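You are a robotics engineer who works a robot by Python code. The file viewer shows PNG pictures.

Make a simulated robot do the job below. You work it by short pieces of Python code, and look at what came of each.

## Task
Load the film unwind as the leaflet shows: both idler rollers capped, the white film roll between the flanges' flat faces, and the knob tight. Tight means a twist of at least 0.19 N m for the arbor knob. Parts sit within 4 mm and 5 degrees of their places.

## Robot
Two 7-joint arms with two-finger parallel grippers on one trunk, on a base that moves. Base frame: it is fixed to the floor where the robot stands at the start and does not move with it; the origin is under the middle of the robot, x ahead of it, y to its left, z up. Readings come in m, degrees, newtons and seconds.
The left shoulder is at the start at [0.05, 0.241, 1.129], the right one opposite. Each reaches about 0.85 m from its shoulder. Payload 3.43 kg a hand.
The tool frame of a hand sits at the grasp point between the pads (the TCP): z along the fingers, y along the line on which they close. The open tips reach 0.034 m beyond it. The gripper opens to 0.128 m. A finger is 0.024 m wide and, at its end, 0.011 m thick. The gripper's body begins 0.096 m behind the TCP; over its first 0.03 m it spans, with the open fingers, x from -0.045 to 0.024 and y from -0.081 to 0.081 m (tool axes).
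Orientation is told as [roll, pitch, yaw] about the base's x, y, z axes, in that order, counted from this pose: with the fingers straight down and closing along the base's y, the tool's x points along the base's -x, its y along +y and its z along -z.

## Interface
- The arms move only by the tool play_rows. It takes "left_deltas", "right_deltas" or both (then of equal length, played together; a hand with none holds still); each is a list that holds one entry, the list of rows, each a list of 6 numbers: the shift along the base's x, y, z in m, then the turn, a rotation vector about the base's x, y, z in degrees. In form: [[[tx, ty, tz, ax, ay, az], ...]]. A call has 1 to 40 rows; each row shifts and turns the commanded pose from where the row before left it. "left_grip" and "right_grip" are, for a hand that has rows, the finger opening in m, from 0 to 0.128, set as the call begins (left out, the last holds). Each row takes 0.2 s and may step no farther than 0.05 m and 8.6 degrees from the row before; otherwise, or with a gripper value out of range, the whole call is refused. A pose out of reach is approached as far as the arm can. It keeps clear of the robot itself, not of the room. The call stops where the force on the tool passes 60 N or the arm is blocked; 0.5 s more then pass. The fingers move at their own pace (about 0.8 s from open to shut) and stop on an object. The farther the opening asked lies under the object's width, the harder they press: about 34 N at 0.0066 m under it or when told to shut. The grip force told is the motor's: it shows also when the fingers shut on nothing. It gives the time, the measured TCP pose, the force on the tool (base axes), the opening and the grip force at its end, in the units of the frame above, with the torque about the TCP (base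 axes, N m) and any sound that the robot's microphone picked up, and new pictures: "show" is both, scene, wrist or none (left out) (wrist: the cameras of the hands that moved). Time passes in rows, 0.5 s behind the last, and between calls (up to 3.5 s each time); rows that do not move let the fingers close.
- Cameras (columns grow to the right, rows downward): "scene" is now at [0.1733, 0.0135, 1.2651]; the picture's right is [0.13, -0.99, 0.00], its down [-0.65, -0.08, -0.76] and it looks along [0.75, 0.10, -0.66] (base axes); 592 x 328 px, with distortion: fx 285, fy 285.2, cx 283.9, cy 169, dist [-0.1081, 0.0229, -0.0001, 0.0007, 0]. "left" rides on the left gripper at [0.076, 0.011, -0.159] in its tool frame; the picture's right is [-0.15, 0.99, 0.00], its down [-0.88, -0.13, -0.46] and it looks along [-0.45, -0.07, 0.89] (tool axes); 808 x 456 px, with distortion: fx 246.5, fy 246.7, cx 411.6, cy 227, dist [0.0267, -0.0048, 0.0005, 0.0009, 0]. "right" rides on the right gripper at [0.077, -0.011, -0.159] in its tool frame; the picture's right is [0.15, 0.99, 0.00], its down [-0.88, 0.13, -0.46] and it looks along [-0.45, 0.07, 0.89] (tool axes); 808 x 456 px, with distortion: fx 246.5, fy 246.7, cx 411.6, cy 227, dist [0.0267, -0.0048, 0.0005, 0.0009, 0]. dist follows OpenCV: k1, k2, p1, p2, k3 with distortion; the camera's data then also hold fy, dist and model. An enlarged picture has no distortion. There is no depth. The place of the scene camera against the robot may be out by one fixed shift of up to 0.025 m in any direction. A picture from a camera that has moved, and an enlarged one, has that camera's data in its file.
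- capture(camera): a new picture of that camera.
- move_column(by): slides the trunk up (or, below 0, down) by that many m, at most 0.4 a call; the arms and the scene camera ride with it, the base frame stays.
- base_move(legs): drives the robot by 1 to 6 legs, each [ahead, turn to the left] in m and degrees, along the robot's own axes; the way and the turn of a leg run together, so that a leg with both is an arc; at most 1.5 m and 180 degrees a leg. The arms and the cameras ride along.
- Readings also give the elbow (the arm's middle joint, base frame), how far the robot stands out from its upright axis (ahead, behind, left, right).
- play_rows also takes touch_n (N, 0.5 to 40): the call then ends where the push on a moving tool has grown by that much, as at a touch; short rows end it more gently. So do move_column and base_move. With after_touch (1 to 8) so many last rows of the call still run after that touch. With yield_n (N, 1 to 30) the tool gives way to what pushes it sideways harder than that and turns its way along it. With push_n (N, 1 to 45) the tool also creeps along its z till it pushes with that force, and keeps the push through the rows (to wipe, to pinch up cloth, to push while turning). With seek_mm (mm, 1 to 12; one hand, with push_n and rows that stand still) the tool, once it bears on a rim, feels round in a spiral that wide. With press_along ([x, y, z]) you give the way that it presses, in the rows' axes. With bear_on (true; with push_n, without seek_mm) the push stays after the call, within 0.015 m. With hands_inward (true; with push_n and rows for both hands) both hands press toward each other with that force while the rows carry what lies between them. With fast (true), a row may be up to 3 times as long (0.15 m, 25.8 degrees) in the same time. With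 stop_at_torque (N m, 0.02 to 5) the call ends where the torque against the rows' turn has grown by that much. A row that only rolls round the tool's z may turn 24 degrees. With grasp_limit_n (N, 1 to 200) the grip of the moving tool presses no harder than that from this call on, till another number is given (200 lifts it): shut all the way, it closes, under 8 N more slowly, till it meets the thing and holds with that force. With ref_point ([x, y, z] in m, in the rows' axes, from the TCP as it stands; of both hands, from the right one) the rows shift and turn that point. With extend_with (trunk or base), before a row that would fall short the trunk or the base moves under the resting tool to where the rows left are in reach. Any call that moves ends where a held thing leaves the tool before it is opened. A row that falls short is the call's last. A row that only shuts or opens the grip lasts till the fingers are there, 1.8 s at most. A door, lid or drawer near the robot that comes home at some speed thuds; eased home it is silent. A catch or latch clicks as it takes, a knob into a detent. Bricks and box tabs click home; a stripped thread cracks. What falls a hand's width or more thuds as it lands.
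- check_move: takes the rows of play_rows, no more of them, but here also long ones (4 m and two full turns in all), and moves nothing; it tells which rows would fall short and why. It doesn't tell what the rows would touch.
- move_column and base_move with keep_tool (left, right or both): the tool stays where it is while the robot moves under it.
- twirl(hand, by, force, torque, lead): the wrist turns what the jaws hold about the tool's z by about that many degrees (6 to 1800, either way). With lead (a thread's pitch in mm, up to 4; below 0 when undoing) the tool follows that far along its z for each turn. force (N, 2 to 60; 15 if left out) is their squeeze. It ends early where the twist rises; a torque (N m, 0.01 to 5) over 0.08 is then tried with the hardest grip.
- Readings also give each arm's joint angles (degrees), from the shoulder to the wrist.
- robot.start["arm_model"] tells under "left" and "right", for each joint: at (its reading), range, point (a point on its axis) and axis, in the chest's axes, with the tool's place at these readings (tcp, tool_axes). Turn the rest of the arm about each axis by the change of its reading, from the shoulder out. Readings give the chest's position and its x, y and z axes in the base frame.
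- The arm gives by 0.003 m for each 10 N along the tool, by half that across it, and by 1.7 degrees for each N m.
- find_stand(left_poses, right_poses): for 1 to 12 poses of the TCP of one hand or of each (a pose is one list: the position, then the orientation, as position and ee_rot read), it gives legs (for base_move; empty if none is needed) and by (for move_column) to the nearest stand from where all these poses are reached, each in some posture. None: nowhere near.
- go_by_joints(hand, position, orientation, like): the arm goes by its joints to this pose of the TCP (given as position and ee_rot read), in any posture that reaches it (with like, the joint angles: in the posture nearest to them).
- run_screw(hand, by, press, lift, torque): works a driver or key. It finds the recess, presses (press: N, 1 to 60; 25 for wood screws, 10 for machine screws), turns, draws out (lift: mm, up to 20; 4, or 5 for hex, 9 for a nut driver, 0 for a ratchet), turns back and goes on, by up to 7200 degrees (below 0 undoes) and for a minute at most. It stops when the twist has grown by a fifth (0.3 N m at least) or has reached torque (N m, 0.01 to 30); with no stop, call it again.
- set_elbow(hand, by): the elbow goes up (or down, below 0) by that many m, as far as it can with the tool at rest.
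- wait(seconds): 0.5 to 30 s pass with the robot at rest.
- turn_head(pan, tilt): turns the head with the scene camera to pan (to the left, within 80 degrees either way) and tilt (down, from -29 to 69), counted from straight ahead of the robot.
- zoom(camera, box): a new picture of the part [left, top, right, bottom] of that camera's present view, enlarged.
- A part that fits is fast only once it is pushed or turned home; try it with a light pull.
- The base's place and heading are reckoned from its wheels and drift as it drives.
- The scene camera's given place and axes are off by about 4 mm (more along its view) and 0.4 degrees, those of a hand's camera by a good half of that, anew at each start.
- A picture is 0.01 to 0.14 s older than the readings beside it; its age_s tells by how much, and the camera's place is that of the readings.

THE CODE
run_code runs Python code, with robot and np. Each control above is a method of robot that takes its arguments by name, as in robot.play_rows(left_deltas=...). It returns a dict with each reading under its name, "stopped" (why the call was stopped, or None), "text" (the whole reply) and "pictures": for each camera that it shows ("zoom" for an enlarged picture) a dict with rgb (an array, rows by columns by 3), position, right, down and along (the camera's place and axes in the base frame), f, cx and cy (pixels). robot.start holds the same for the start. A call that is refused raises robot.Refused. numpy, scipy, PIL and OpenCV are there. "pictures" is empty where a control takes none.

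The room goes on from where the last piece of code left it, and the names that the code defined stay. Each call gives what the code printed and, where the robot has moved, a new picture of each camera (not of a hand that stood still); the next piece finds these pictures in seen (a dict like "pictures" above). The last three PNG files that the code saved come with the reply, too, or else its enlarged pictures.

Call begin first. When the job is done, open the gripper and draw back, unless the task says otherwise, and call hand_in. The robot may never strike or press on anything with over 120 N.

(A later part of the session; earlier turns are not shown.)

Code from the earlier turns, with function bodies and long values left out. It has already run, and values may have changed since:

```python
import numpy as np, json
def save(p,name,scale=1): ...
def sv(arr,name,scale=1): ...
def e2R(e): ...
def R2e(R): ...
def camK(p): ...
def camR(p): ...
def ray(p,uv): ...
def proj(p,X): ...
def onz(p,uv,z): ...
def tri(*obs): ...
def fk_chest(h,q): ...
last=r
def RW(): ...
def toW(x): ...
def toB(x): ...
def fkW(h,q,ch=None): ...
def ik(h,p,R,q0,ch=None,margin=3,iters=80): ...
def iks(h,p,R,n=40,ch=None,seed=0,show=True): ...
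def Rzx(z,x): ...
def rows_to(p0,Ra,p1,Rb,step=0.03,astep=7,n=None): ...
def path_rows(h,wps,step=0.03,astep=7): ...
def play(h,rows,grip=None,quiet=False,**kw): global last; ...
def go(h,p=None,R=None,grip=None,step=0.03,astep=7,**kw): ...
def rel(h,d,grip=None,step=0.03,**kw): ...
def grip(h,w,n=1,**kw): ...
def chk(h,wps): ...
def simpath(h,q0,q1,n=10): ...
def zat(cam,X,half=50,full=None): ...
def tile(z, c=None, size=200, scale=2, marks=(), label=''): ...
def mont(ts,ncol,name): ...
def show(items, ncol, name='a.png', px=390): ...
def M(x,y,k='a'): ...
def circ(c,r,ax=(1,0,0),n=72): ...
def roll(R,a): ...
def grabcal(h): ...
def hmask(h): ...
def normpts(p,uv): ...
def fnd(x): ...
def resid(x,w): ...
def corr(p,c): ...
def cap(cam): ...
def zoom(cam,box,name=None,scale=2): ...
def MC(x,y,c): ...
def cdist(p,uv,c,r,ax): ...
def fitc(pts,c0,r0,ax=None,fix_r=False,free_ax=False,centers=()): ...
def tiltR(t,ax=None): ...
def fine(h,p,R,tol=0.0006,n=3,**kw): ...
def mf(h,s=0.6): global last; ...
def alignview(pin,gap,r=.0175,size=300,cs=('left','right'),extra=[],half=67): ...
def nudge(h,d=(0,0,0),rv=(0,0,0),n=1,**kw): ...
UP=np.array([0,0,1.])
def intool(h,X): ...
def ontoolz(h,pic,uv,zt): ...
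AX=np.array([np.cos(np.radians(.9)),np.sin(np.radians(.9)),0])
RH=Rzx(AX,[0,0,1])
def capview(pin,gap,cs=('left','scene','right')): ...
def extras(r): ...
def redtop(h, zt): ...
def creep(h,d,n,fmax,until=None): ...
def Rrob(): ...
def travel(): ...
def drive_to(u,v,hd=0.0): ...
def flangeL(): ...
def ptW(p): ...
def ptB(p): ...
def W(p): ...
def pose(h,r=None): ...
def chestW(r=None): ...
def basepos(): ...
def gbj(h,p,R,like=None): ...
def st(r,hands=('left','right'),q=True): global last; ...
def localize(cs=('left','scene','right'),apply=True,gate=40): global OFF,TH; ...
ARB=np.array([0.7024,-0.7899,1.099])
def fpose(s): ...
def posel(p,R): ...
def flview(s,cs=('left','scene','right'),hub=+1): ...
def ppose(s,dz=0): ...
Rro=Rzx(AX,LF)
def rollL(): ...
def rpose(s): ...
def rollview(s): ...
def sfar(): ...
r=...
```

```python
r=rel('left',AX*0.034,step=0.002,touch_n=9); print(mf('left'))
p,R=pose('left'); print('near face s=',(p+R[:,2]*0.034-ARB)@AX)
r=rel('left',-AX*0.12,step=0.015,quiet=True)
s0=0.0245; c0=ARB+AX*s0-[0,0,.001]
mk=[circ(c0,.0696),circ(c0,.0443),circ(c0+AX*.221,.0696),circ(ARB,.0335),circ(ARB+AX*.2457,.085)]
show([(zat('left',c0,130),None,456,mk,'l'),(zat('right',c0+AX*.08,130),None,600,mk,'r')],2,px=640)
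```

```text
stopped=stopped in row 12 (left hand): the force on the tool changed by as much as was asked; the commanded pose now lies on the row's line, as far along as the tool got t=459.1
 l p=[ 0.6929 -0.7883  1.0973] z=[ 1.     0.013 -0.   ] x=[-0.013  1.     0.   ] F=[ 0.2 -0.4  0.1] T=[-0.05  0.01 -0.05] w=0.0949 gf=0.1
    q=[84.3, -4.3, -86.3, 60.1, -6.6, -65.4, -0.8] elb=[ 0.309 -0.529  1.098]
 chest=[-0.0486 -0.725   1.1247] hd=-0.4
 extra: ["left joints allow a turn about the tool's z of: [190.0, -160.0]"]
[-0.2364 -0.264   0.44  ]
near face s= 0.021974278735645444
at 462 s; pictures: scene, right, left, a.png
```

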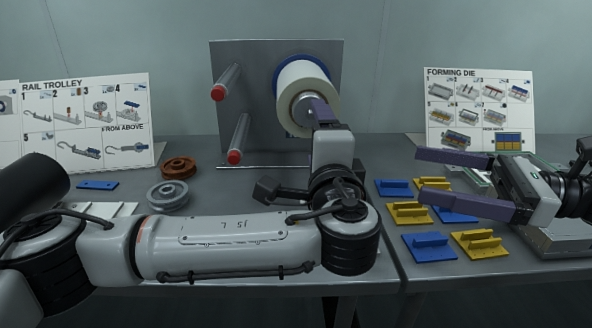

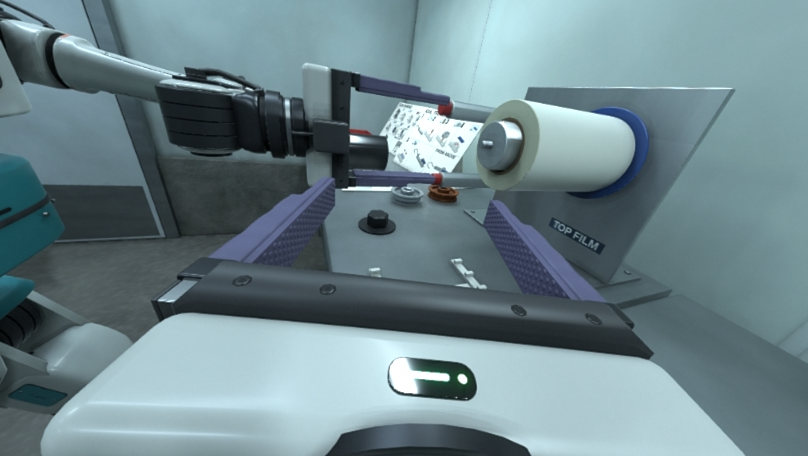

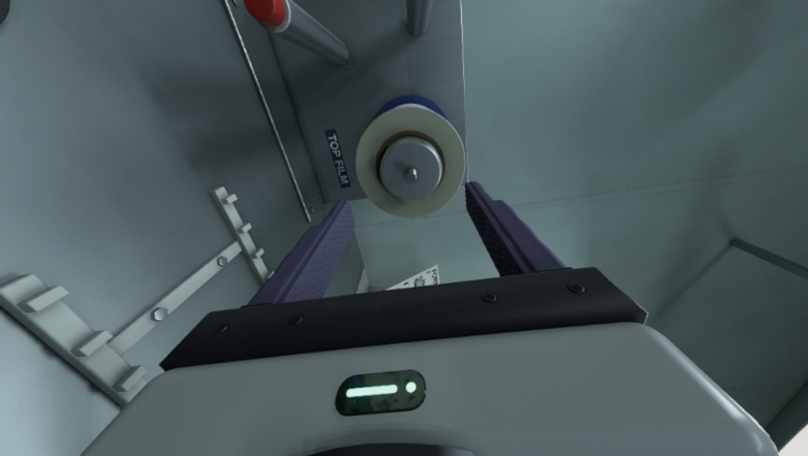

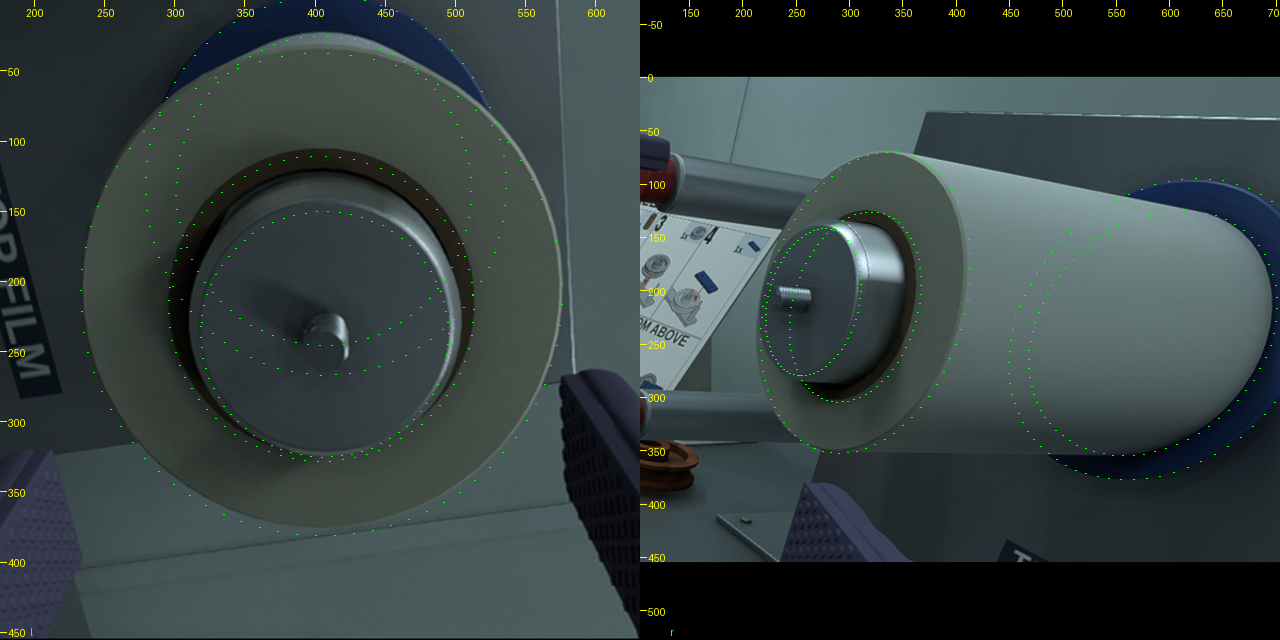

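```python
b=basepos()
go('left',[0.50,-0.66,1.15],RH,quiet=True)
travel(); st(last); print(last['stands out'])
r=drive_to(0.09,0.10)
localize()
```

```text
stopped=None t=469.1
 l p=[ 0.4501 -0.5278  1.1706] z=[ 0.862 -0.265 -0.432] x=[ 0.412 -0.132  0.902] F=[0.5 1.  0. ] T=[ 0.01  0.02 -0.02] w=0.095 gf=0.1
    q=[131.4, 67.9, -101.2, 131.9, 67.8, -59.0, -121.0] elb=[ 0.107 -0.204  1.208]
 r p=[ 0.4452 -0.9681  1.1725] z=[ 0.865  0.253 -0.434] x=[0.415 0.124 0.901] F=[-0.1  0.5 -0.1] T=[-0.01 -0.   -0.03] w=0.1281 gf=0.0
    q=[107.6, 75.0, -74.6, 131.0, -109.3, 63.5, 47.4] elb=[ 0.092 -1.262  1.16 ]
 chest=[-0.0477 -0.7249  1.125 ] hd=-0.4
 extra: ["left joints allow a turn about the tool's z of: [50.0, -300.0]"]
[0.551, 0.28, 0.583, 0.6]
[[0, 80.5816717687183], [0.8342583778831707, 0], [0, -80.22988270411882]]
stopped=None t=480.7
 l p=[0.5488 0.3396 1.1701] z=[ 0.879 -0.202 -0.432] x=[ 0.42  -0.103  0.902] F=[-0.1 -0.   0.3] T=[-0.01 -0.04 -0.02] w=0.095 gf=0.0
    q=[131.1, 67.9, -101.0, 132.0, 67.6, -59.2, -120.9] elb=[0.185 0.637 1.21 ]
 r p=[ 0.5727 -0.0988  1.17  ] z=[ 0.845  0.315 -0.432] x=[0.404 0.152 0.902] F=[-0.8 -0.3 -0.6] T=[-0.02  0.05  0.  ] w=0.1281 gf=0.0
    q=[107.3, 75.0, -74.4, 131.1, -109.3, 63.5, 47.4] elb=[ 0.245 -0.419  1.161]
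 chest=[0.0649 0.1075 1.1259] hd=3.6
[0.0644 0.11   0.    ]
matches [55, 51, 113] inl 147 med 0.65 drift [ 0.0028 -0.0097] 0.22
base [0.0671 0.1003 0.    ] hd 3.87
at 481 s; pictures: scene, right, left
```

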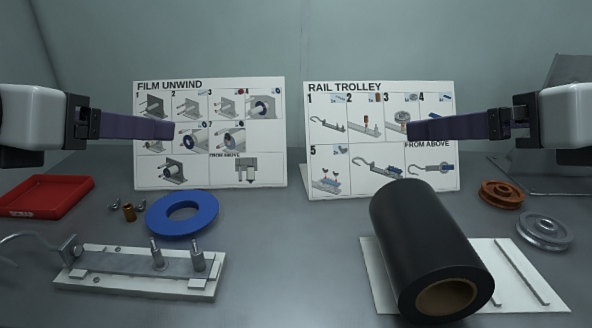

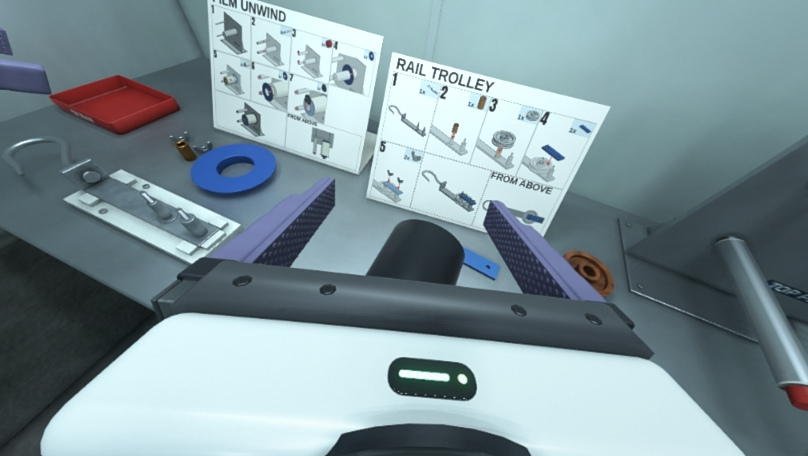

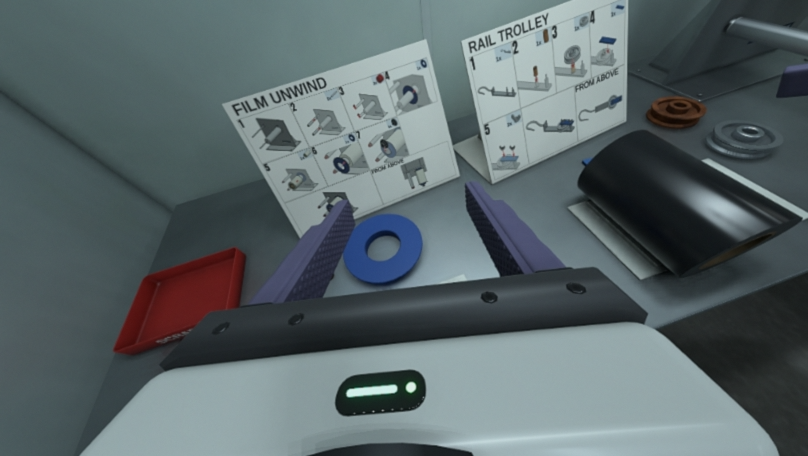

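```python
r=robot.base_move(legs=[[0.06,0],[0,-3.9]]); last=r; localize()
F={c:cap(c) for c in ('left','scene','right')}
X=np.array([0.752,0.375,0.884])
mk=[circ(X,.085,UP),circ(X,.0383,UP)]
show([(zat(c,X-[.04,0,0],{'left':130,'scene':110,'right':130}[c],F[c]),X-[.04,0,0],{'left':456,'scene':360,'right':456}[c],mk,c) for c in F],3,px=600)
```

```text
matches [57, 77, 109] inl 149 med 0.7 drift [0.0007 0.0011] -0.18
base [0.1275 0.1012 0.    ] hd -0.01
at 482 s; pictures: scene, right, left, a.png
```

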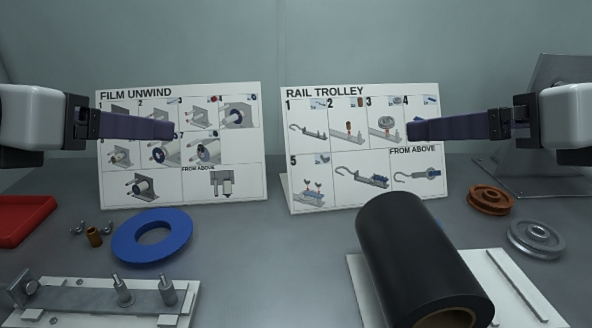

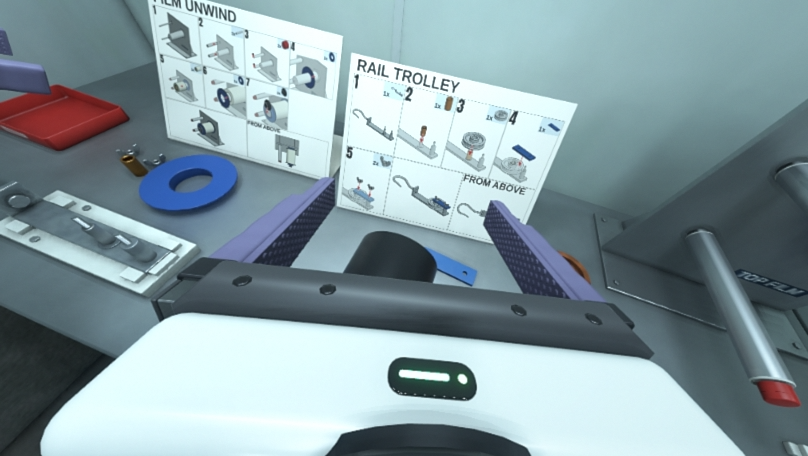

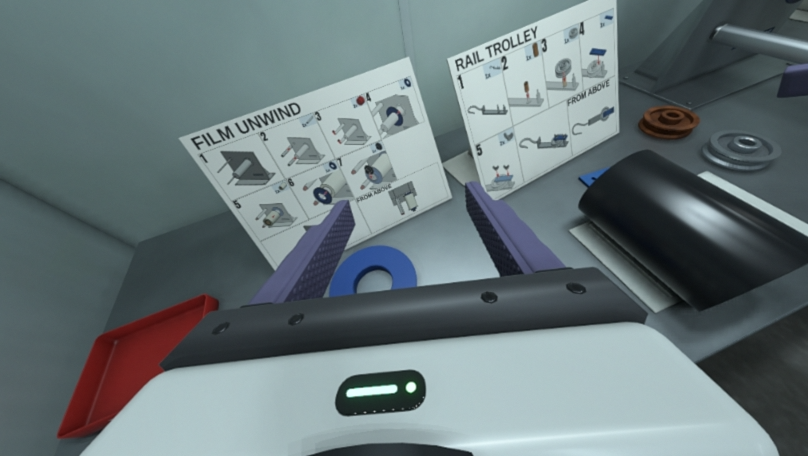

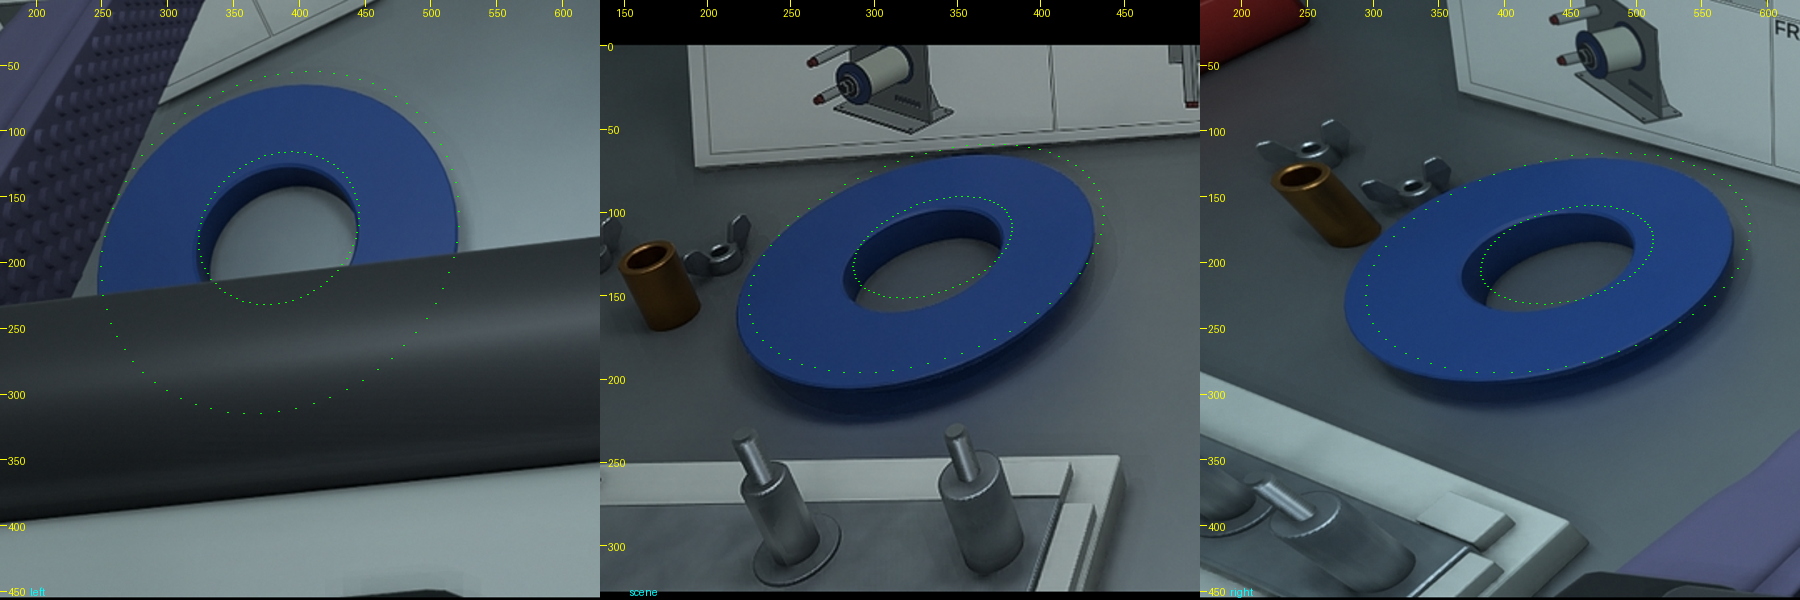

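```python
fo=fitc([M(98,275),M(305,85),M(457,215),M(737,313),M(975,154),M(1094,228),M(845,386),M(1344,305),M(1605,157),M(1733,233),M(1445,379)],X,.0845,ax=UP,fix_r=True)
print('post',tri(M(955,431),M(1262,487)), 'jig corner',onz(*M(1119,457),0.875))
fc=fo[0].copy(); fc[2]=0.884
Rd2=Rzx([0,0,-1],[0,1,0])
gp=fc+[-0.0607,0,0.018]
wp=[([0.62,0.36,1.10],Rzx([0.5,0,-0.85],[0.7,0.7,0])),(gp+[0,0,0.10],Rd2),(gp+[0,0,0.028],Rd2)]
chk('left',wp+[(gp,Rd2)])
r=play('left',path_rows('left',wp),grip=0.066)
z=zat('left',fc+[-0.04,0,0],200)
show([(z,None,456,[circ(fc,.085,UP),circ(fc,.0383,UP)],'l')],1,px=700)
```

```text
c [0.7435 0.3775 0.8851] r 0.0845 ax [0. 0. 1.] rms mm 0.73
post (array([0.5751, 0.279 , 0.9557]), [0.001, 0.001]) jig corner [0.6282 0.2478 0.875 ]
every row is in reach
stopped=None t=487.1
 l p=[0.6831 0.3758 0.9271] z=[ 0.002 -0.002 -1.   ] x=[ 0.     1.    -0.002] F=[ 0.7 -0.2  1. ] T=[-0.02 -0.02  0.01] w=0.0664 gf=0.0
    q=[106.0, 38.8, -109.4, 74.7, 104.5, -84.5, -56.8] elb=[0.422 0.522 1.187]
 chest=[0.1282 0.1033 1.1243] hd=-0.0
 extra: ["left joints allow a turn about the tool's z of: [110.0, -240.0]"]
at 487 s; pictures: scene, left, a.png
```

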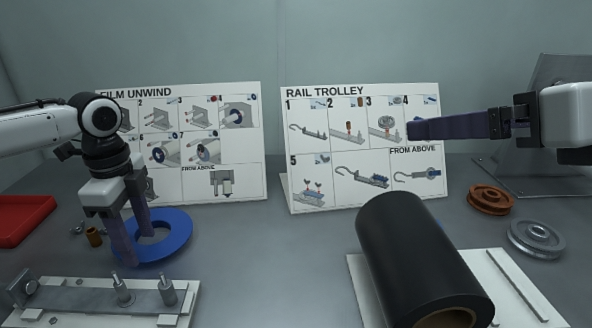

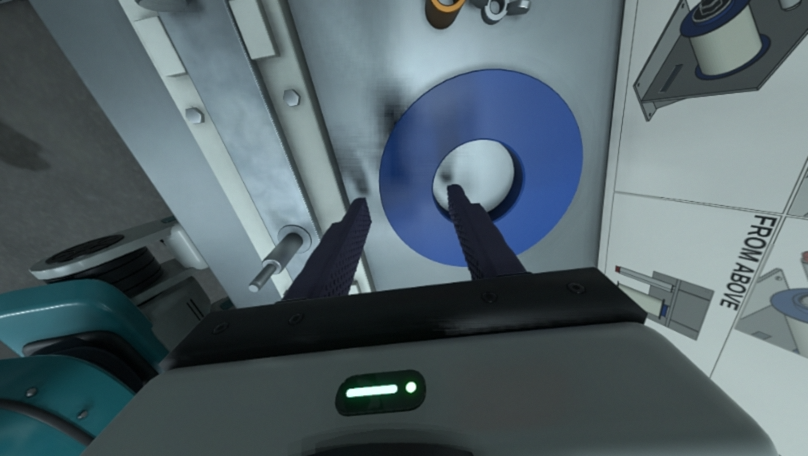

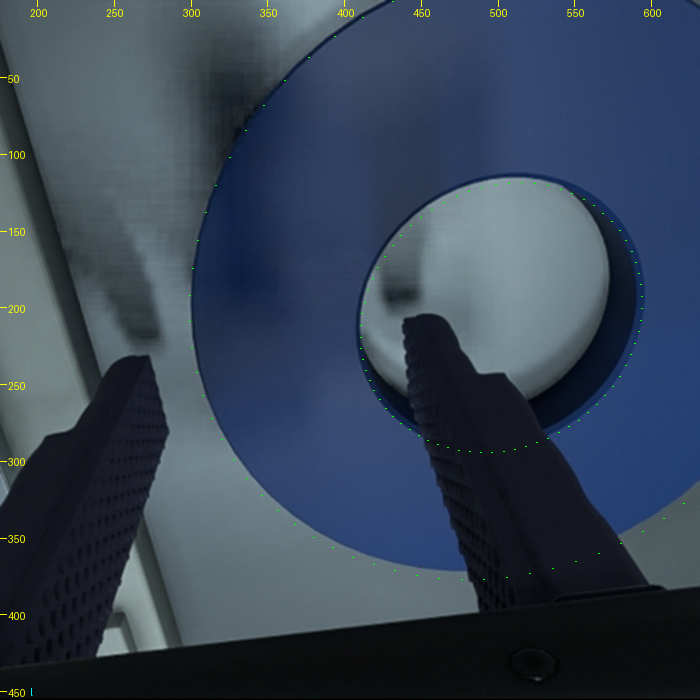

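```python
rel('left',[0,0.003,0],grip=0.060,quiet=True)
r=rel('left',[0,0,-0.025],step=0.005,touch_n=4)
if not r['stopped']:
    grip('left',0.0)
    rel('left',[0,0,0.12],step=0.012); print(mf('left'))
```

```text
stopped=None t=489.3
 l p=[0.6821 0.3794 0.9057] z=[-0.002  0.    -1.   ] x=[0.002 1.    0.   ] F=[ 0.4 -0.2  0.1] T=[-0.   -0.01 -0.01] w=0.0603 gf=0.0
    q=[104.5, 39.2, -111.4, 75.3, 104.1, -81.4, -57.1] elb=[0.426 0.529 1.18 ]
 chest=[0.1266 0.1024 1.1246] hd=-0.0
 extra: ["left joints allow a turn about the tool's z of: [110.0, -230.0]"]
stopped=None t=490.5
 l p=[0.6816 0.3793 0.9058] z=[ 0.  0. -1.] x=[0.002 1.    0.   ] F=[-0.4  0.1 -0.4] T=[-0.02 -0.05  0.01] w=0.0482 gf=34.0
    q=[104.5, 39.3, -111.3, 75.5, 104.0, -81.4, -57.0] elb=[0.426 0.529 1.18 ]
 chest=[0.1265 0.1024 1.1246] hd=-0.0
 extra: ['left_mean force: [-0.01, 0.13, 0.05]', 'right_mean force: [-0.14, 0.16, 0.1]', "left joints allow a turn about the tool's z of: [110.0, -230.0]"]
stopped=None t=492.9
 l p=[0.6816 0.3802 1.0252] z=[-0.002  0.    -1.   ] x=[0.002 1.    0.   ] F=[-0.1  0.4 -1.7] T=[ 0.01  0.17 -0.03] w=0.0482 gf=33.9
    q=[114.6, 36.9, -107.0, 69.2, 108.9, -95.4, -59.8] elb=[0.415 0.513 1.225]
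 chest=[0.1272 0.1031 1.1233] hd=-0.0
 extra: ["left joints allow a turn about the tool's z of: [110.0, -240.0]"]
[-0.0799 -0.0284 -1.86  ]
at 494 s; pictures: scene, left
```

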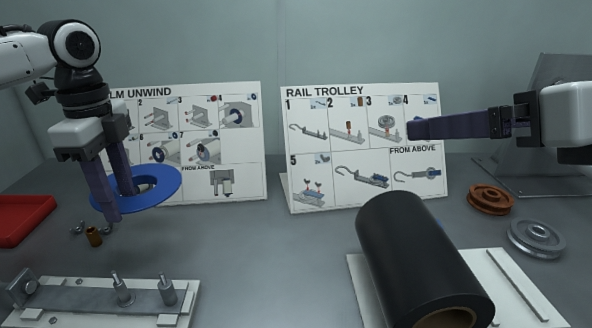

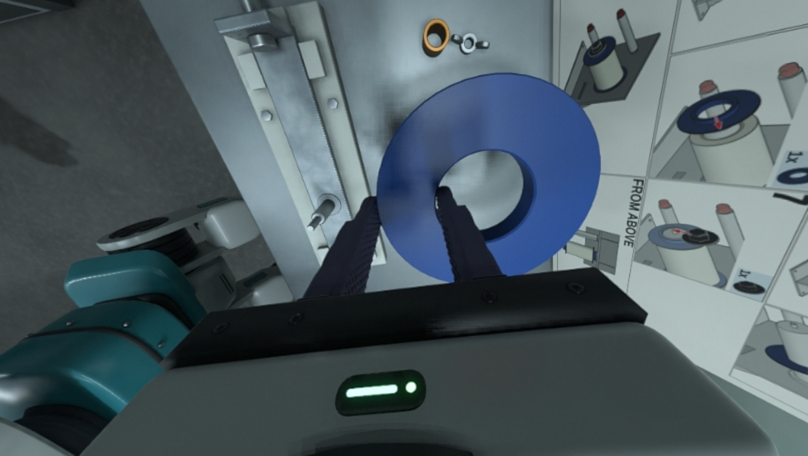

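```python
b=basepos(); C=np.array([b[0]+0.48,b[1],1.14])
RLh=Rzx([0,-1,0],UP); RRh=Rzx([0,1,0],UP)
fT=np.array([0,0.0607,0.0218])
pLh=C-RLh@fT; pRh=C-RRh[:,2]*(0.0065+0.034); pRpre=pRh-RRh[:,2]*0.08
r=go('right',pRpre,RRh,grip=0.122)
wp=[([0.62,0.36,1.10],Rzx([0.3,0,-0.95],[0.7,0.7,0])),([0.66,0.27,1.14],Rzx([0.7,-0.5,-0.5],UP)),(pLh+[0,0.04,0],RLh),(pLh,RLh)]
chk('left',wp)
r=play('left',path_rows('left',wp,step=0.02,astep=5))
def flangeL():
    p,R=pose('left'); return p+R@fT,R[:,2]
F={c:cap(c) for c in ('left','scene','right')}
c0,a0=flangeL()
mk=[circ(c0,.085,a0),circ(c0,.0383,a0),circ(c0+a0*.023,.05,a0),circ(c0+a0*.005,.05,a0)]
show([(zat(c,c0,{'left':220,'scene':130,'right':150}[c],F[c]),c0,{'left':456,'scene':328,'right':456}[c],mk,c) for c in F],3,px=600)
```

```text
stopped=None t=496.3
 r p=[ 0.6065 -0.0219  1.1412] z=[ 0.002  1.    -0.001] x=[-0.003  0.001  1.   ] F=[ 0.3  0.5 -0.9] T=[ 0.   -0.01  0.04] w=0.1219 gf=0.1
    q=[72.7, 59.3, -63.6, 93.9, -15.4, 59.0, -76.3] elb=[ 0.343 -0.397  1.083]
 chest=[0.1276 0.1036 1.1244] hd=-0.0
 extra: ["right joints allow a turn about the tool's z of: [280.0, -130.0]"]
left hand would fall short: row 9, 10, 11, 12, 13 (row 9: joint 7 at its end (1 is at the shoulder); short by 0.005 m and 3.0 degrees; another posture of the arm reaches the last pose; with extend_with the robot looks for a place from which the rows are in reach)
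stopped=None t=503.9
 l p=[0.6625 0.2455 1.1407] z=[ 0.603 -0.69  -0.401] x=[ 0.302 -0.267  0.915] F=[ 0.6 -0.6 -1.3] T=[ 0.11 -0.05 -0.01] w=0.0481 gf=33.9
    q=[77.3, 61.2, -53.0, 114.3, 90.9, -49.7, -172.8] elb=[0.338 0.609 1.103]
 chest=[0.1273 0.1044 1.1259] hd=-0.0
 extra: ['left hand out of reach, approached as far as the arm can: row 1 (row 1: joint 7 at its end (1 is at the shoulder); short by 0.006 m and 4.0 degrees)', "left joints allow a turn about the tool's z of: [0.0, -340.0]"]
at 504 s; pictures: scene, right, left, a.png
```

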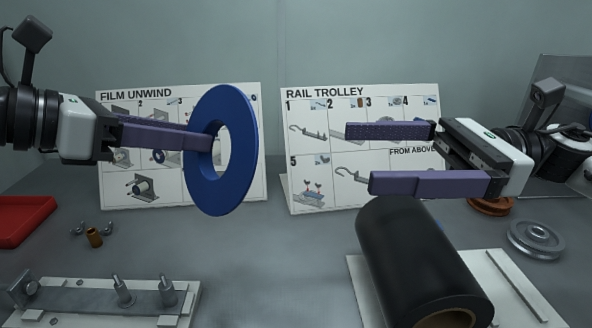

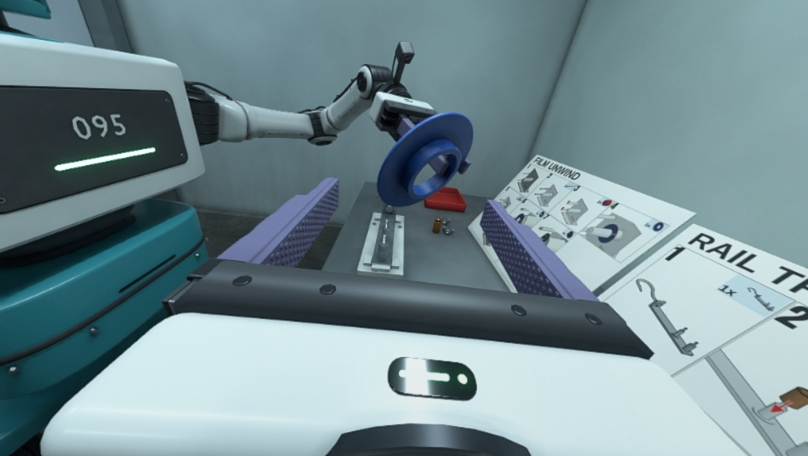

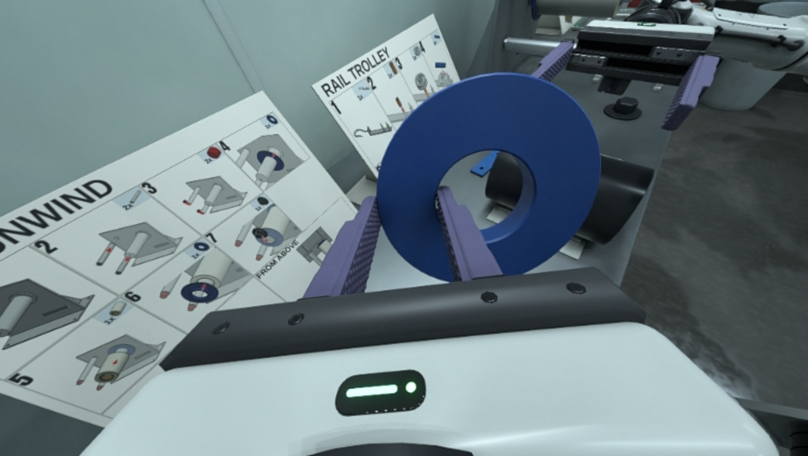

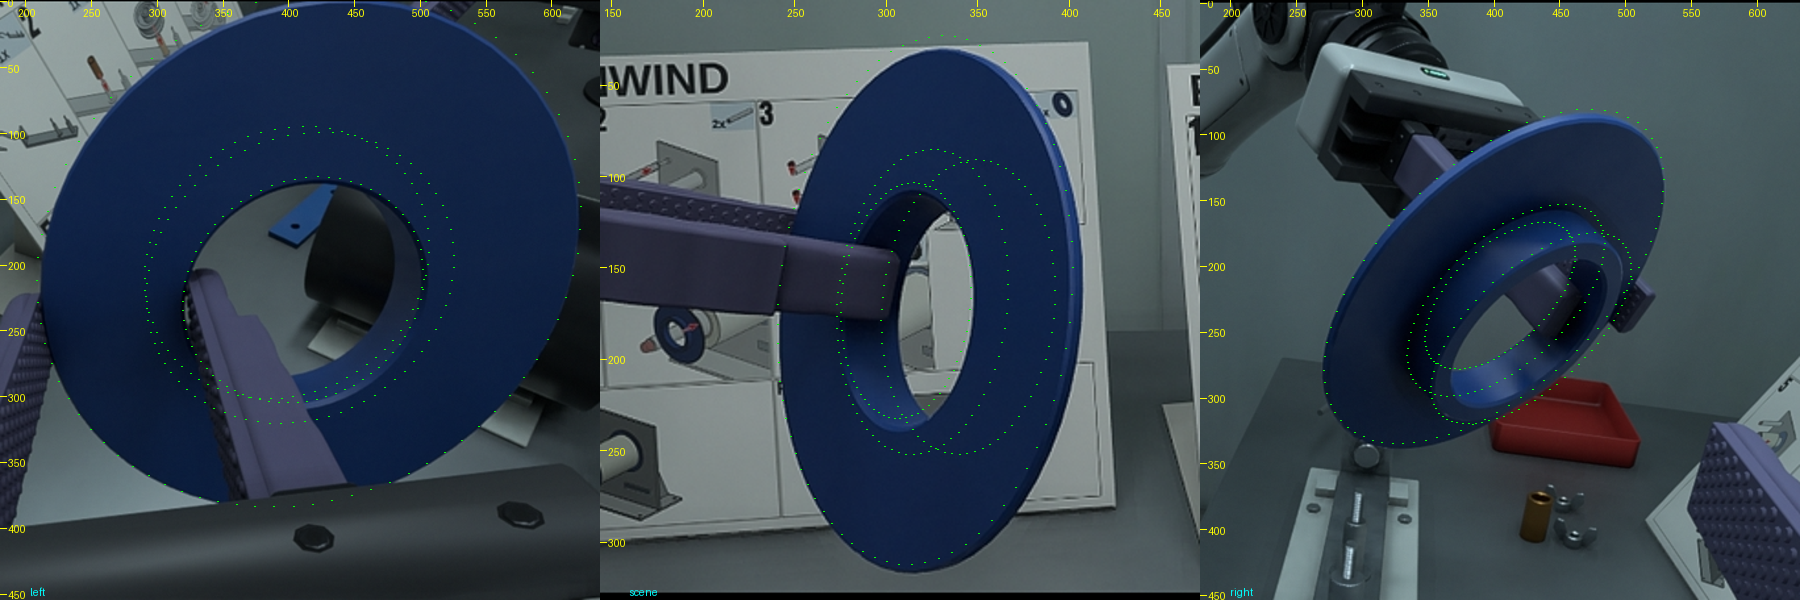

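```python
def ok(h,wps):
    rows=path_rows(h,wps,step=0.05,astep=10)
    if len(rows)>40: rows=path_rows(h,wps,step=0.1,astep=20)
    t=robot.check_move(**{h+'_deltas':[rows]})['text']
    if 'every row' not in t: print(t)
    return 'every row' in t
wp=[([0.68,0.25,1.14],Rzx([0.85,-0.5,-0.1],UP)),([0.69,0.24,1.14],Rzx([0.8,-0.6,0],UP)),(pLh+[0,0.04,0],RLh),(pLh,RLh)]
if ok('left',wp):
    r=play('left',path_rows('left',wp,step=0.02,astep=5))
    F={c:cap(c) for c in ('left','scene','right')}
    c0,a0=flangeL()
    mk=[circ(c0,.085,a0),circ(c0+a0*.023,.0383,a0),circ(c0+a0*.023,.05,a0),circ(c0+a0*.005,.05,a0)]
    show([(zat(c,c0,{'scene':130,'right':150}[c],F[c]),c0,{'scene':328,'right':456}[c],mk,c) for c in ('scene','right')],2,px=640)
```

```text
stopped=None t=508.9
 l p=[0.6667 0.12   1.1391] z=[ 0.009 -1.    -0.   ] x=[-0.002 -0.     1.   ] F=[-0.6  1.1 -1.7] T=[ 0.07 -0.13  0.03] w=0.0481 gf=34.0
    q=[109.9, 37.6, -119.8, 81.6, 29.4, 53.2, -107.9] elb=[0.421 0.52  1.208]
 chest=[0.1279 0.1039 1.1282] hd=-0.0
 extra: ["left joints allow a turn about the tool's z of: [120.0, -290.0]"]
at 509 s; pictures: scene, left, a.png
```

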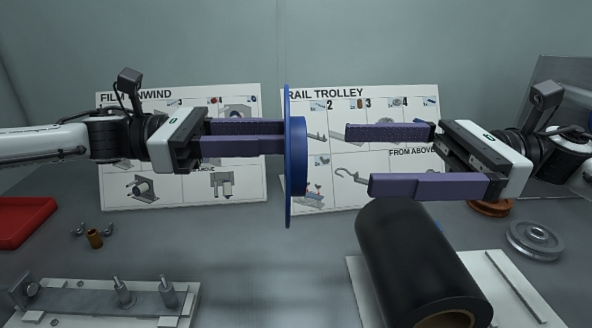

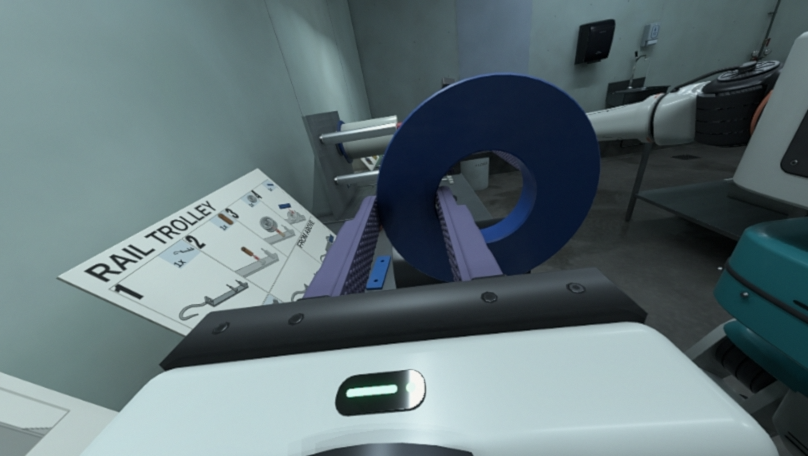

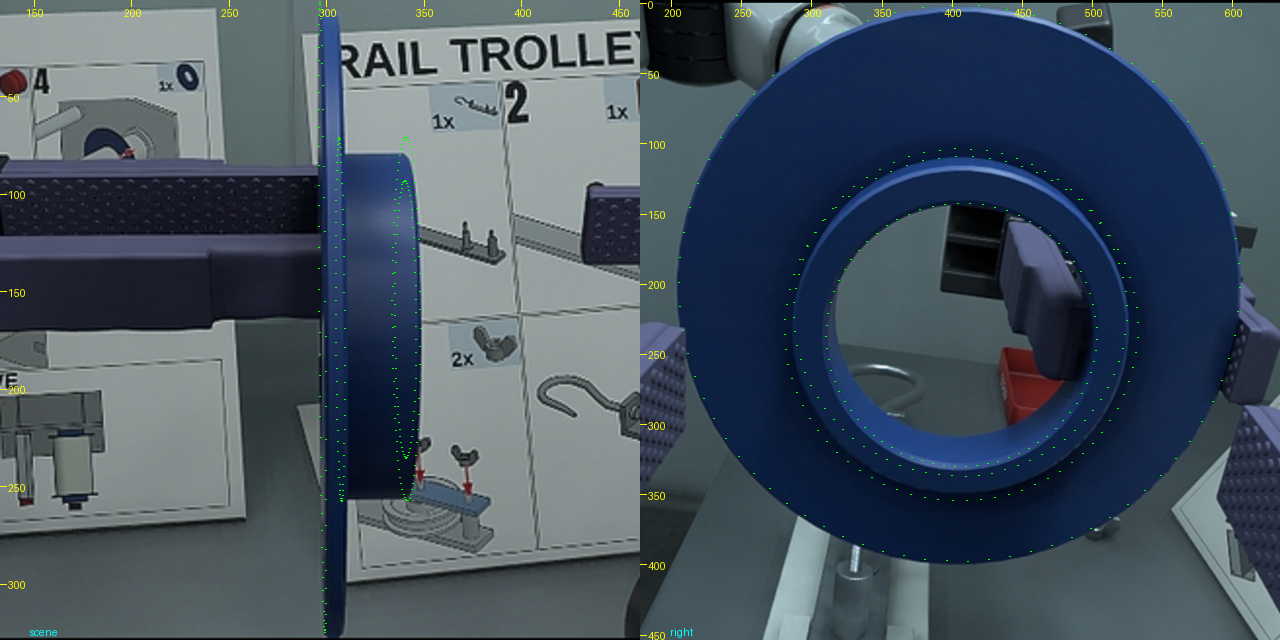

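```python
tgt=c0+a0*(0.0085+0.034)+[0,0,-0.001]
r=go('right',tgt,Rzx(-a0,UP),grip=0.115,step=0.008,touch_n=3)
p,R=pose('right'); X=p+R[:,2]*(0.034+0.0085-0.023)
show([(zat('scene',X,90),X,328,[],'s'),(zat('right',X,170),X,456,[circ(X,.0475,R[:,2]),circ(X,.040,R[:,2])],'r')],2,px=640)
```

```text
stopped=None t=512.7
 r p=[0.6062 0.0587 1.1389] z=[-0.007  1.     0.004] x=[-0.003 -0.005  1.   ] F=[-0.6  0.1  0. ] T=[-0.06  0.04  0.06] w=0.1148 gf=0.1
    q=[74.2, 50.7, -66.8, 96.9, -19.1, 48.5, -74.5] elb=[ 0.382 -0.367  1.082]
 chest=[0.1278 0.1038 1.1282] hd=-0.0
 extra: ["right joints allow a turn about the tool's z of: [290.0, -130.0]"]
at 513 s; pictures: scene, right, left, a.png
```

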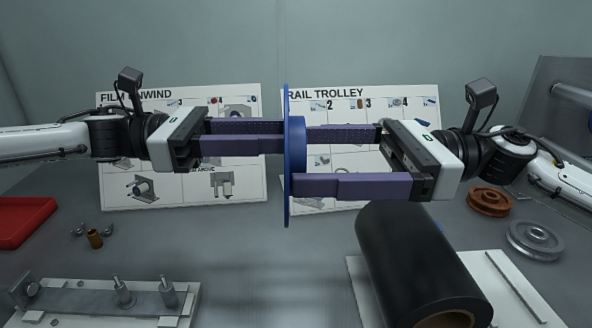

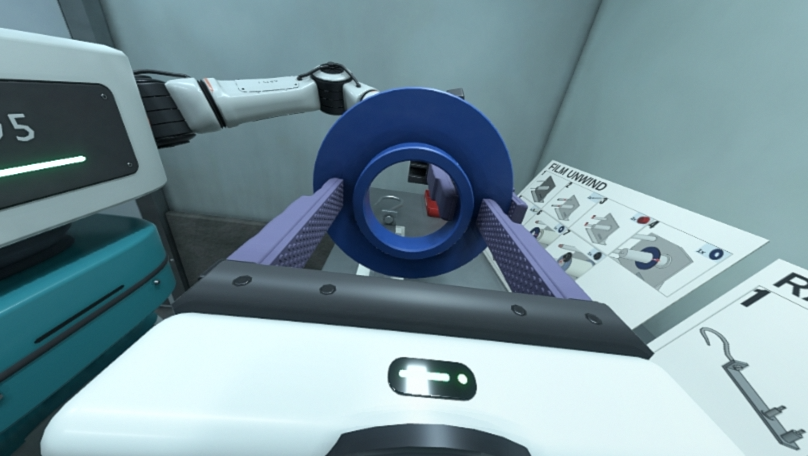

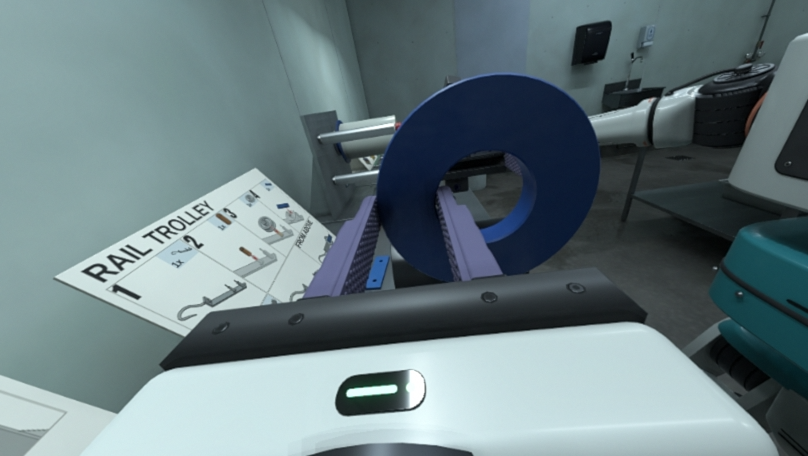

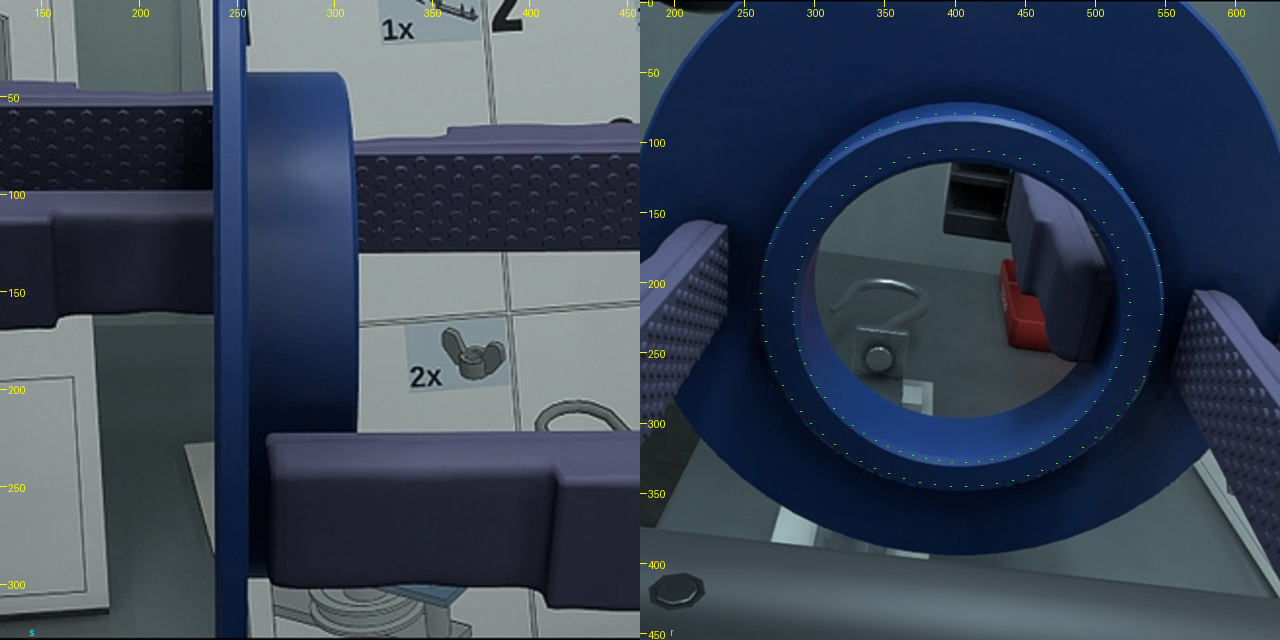

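```python
rel('right',R[:,2]*0.002+[0,0,-0.0005],quiet=True)
r=grip('right',0.0,n=3); st(r,('left',),q=False)
if r['right_gripper_width']>0.085 and r['right_grip_force']>25:
    grip('left',0.064,n=3,quiet=True)
    rel('left',[0,0.08,0],step=0.01,touch_n=5)
    print(mf('right'))
    p,R=pose('right'); X=p+R[:,2]*(0.034+0.007-0.023)
    show([(zat('scene',X,110),X,328,[],'s'),(zat('right',X,170),X,456,[circ(X,.0475,R[:,2]),circ(X,.040,R[:,2]),circ(X+R[:,2]*.017,.085,R[:,2])],'r')],2,px=640)
```

```text
stopped=None t=514.5
 r p=[0.6074 0.0568 1.1373] z=[-0.012  1.     0.007] x=[-0.001 -0.007  1.   ] F=[0.3 0.3 0.7] T=[-0.01 -0.02 -0.01] w=0.0952 gf=34.4
    q=[73.8, 50.4, -66.7, 96.6, -19.1, 48.6, -74.8] elb=[ 0.382 -0.365  1.078]
 chest=[0.1279 0.1038 1.1282] hd=-0.0
 extra: ['left_mean force: [-0.08, -0.23, -2.09]', 'right_mean force: [0.11, -0.01, 0.01]', "right joints allow a turn about the tool's z of: [290.0, -130.0]"]
stopped=None t=514.5
 l p=[0.6679 0.1197 1.1383] z=[-0.002 -1.    -0.002] x=[ 0.003 -0.002  1.   ] F=[ 0.1 -1.3 -2.4] T=[ 0.06 -0.14 -0.03] w=0.0481 gf=34.1
 chest=[0.1279 0.1038 1.1282] hd=-0.0
 extra: ['left_mean force: [-0.08, -0.23, -2.09]', 'right_mean force: [0.11, -0.01, 0.01]', "right joints allow a turn about the tool's z of: [290.0, -130.0]"]
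stopped=None t=519.4
 l p=[0.6674 0.2016 1.1397] z=[ 0.002 -1.     0.007] x=[0.005 0.007 1.   ] F=[ 0.  -0.4  0.4] T=[ 0.03  0.01 -0.01] w=0.0638 gf=0.0
    q=[111.0, 45.5, -122.5, 78.5, 25.2, 64.0, -104.8] elb=[0.394 0.554 1.204]
 chest=[0.1279 0.1038 1.1285] hd=-0.0
 extra: ["left joints allow a turn about the tool's z of: [110.0, -280.0]"]
[-0.0506 -0.1531 -0.06  ]
at 520 s; pictures: scene, right, left, a.png
```

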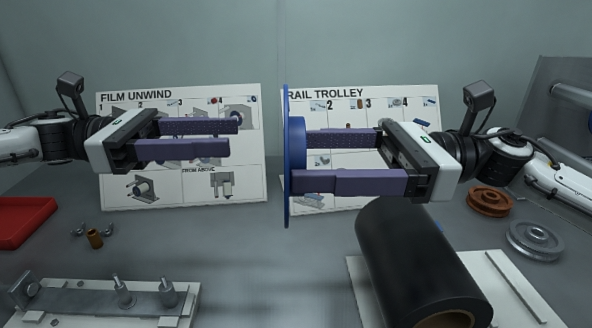

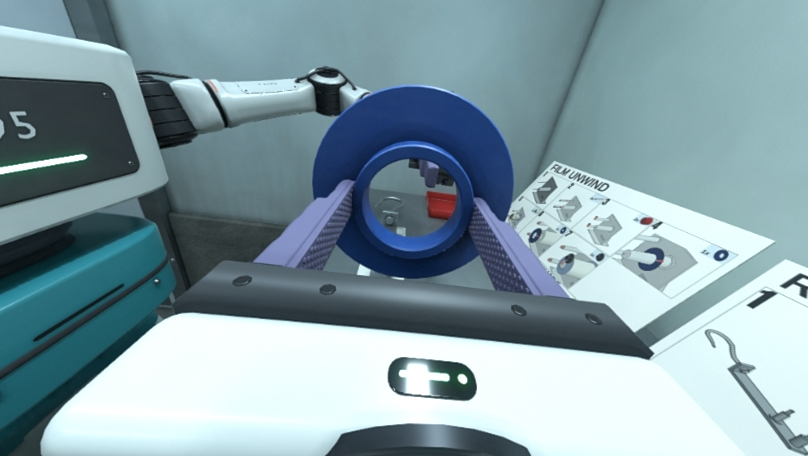

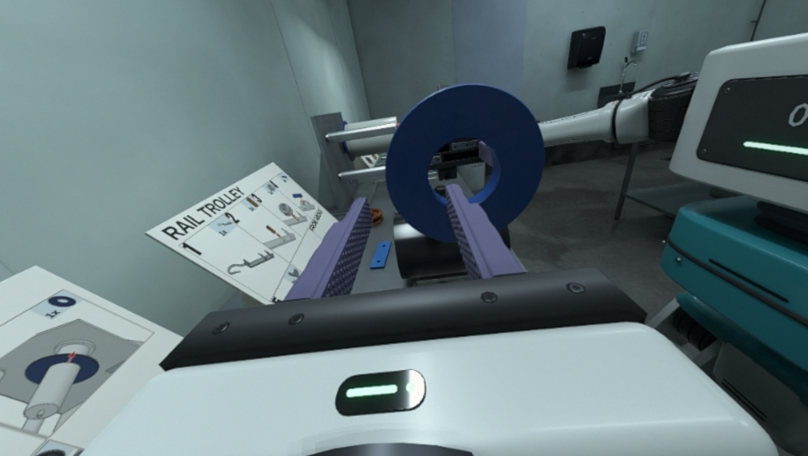

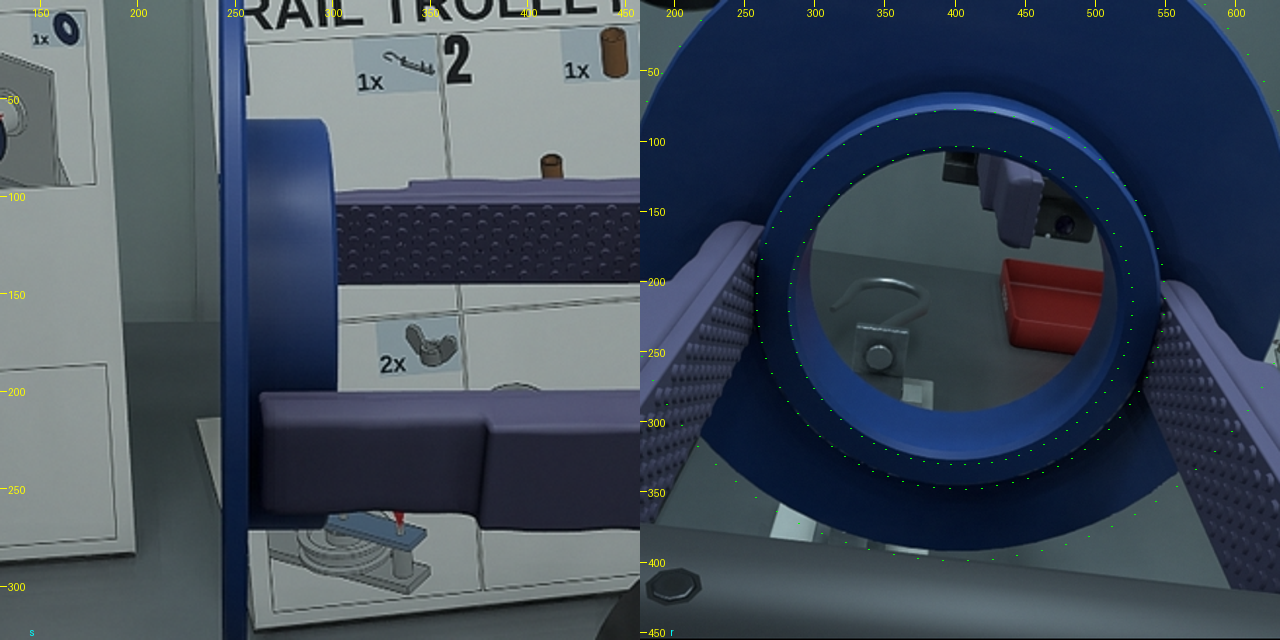

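```python
b=basepos()
wp=[(b+[0.56,0.20,1.15],Rzx([0.7,-0.7,0],UP)),(b+[0.50,0.24,1.18],Rzx([1,-0.4,-0.3],UP))]
if ok('left',wp): play('left',path_rows('left',wp),grip=0.128,quiet=True)
go('right',b+[0.43,-0.10,1.15],RRh,step=0.02,quiet=True); print(last['stands out'])
r=drive_to(0.01,-0.58)
localize()
```

```text
[0.561, 0.28, 0.61, 0.583]
[[0, -99.77454461345502], [0.6912717078960503, 0], [0, 99.78524603038753]]
stopped=None t=536.9
 l p=[ 0.4901 -0.3518  1.1781] z=[ 0.875 -0.401 -0.271] x=[ 0.245 -0.115  0.963] F=[-0.2  0.1  1. ] T=[ 0.03  0.01 -0.02] w=0.1279 gf=0.0
    q=[157.2, 79.2, -135.4, 134.2, 60.4, -38.3, -126.2] elb=[ 0.1   -0.027  1.193]
 r p=[ 0.4038 -0.688   1.1496] z=[0.054 0.999 0.002] x=[-0.    -0.002  1.   ] F=[-0.2  0.4 -1.6] T=[-0.07  0.03 -0.04] w=0.0952 gf=33.7
    q=[71.5, 64.7, -63.8, 107.4, -14.1, 50.5, -75.4] elb=[ 0.142 -1.086  1.093]
 chest=[-0.0219 -0.5635  1.1319] hd=-3.0
[-0.0227 -0.5639  0.    ]
matches [242, 72, 35] inl 296 med 0.4 drift [0.0032 0.0084] -0.68
base [-0.0196 -0.5555  0.    ] hd -3.69
at 537 s; pictures: scene, right, left
```

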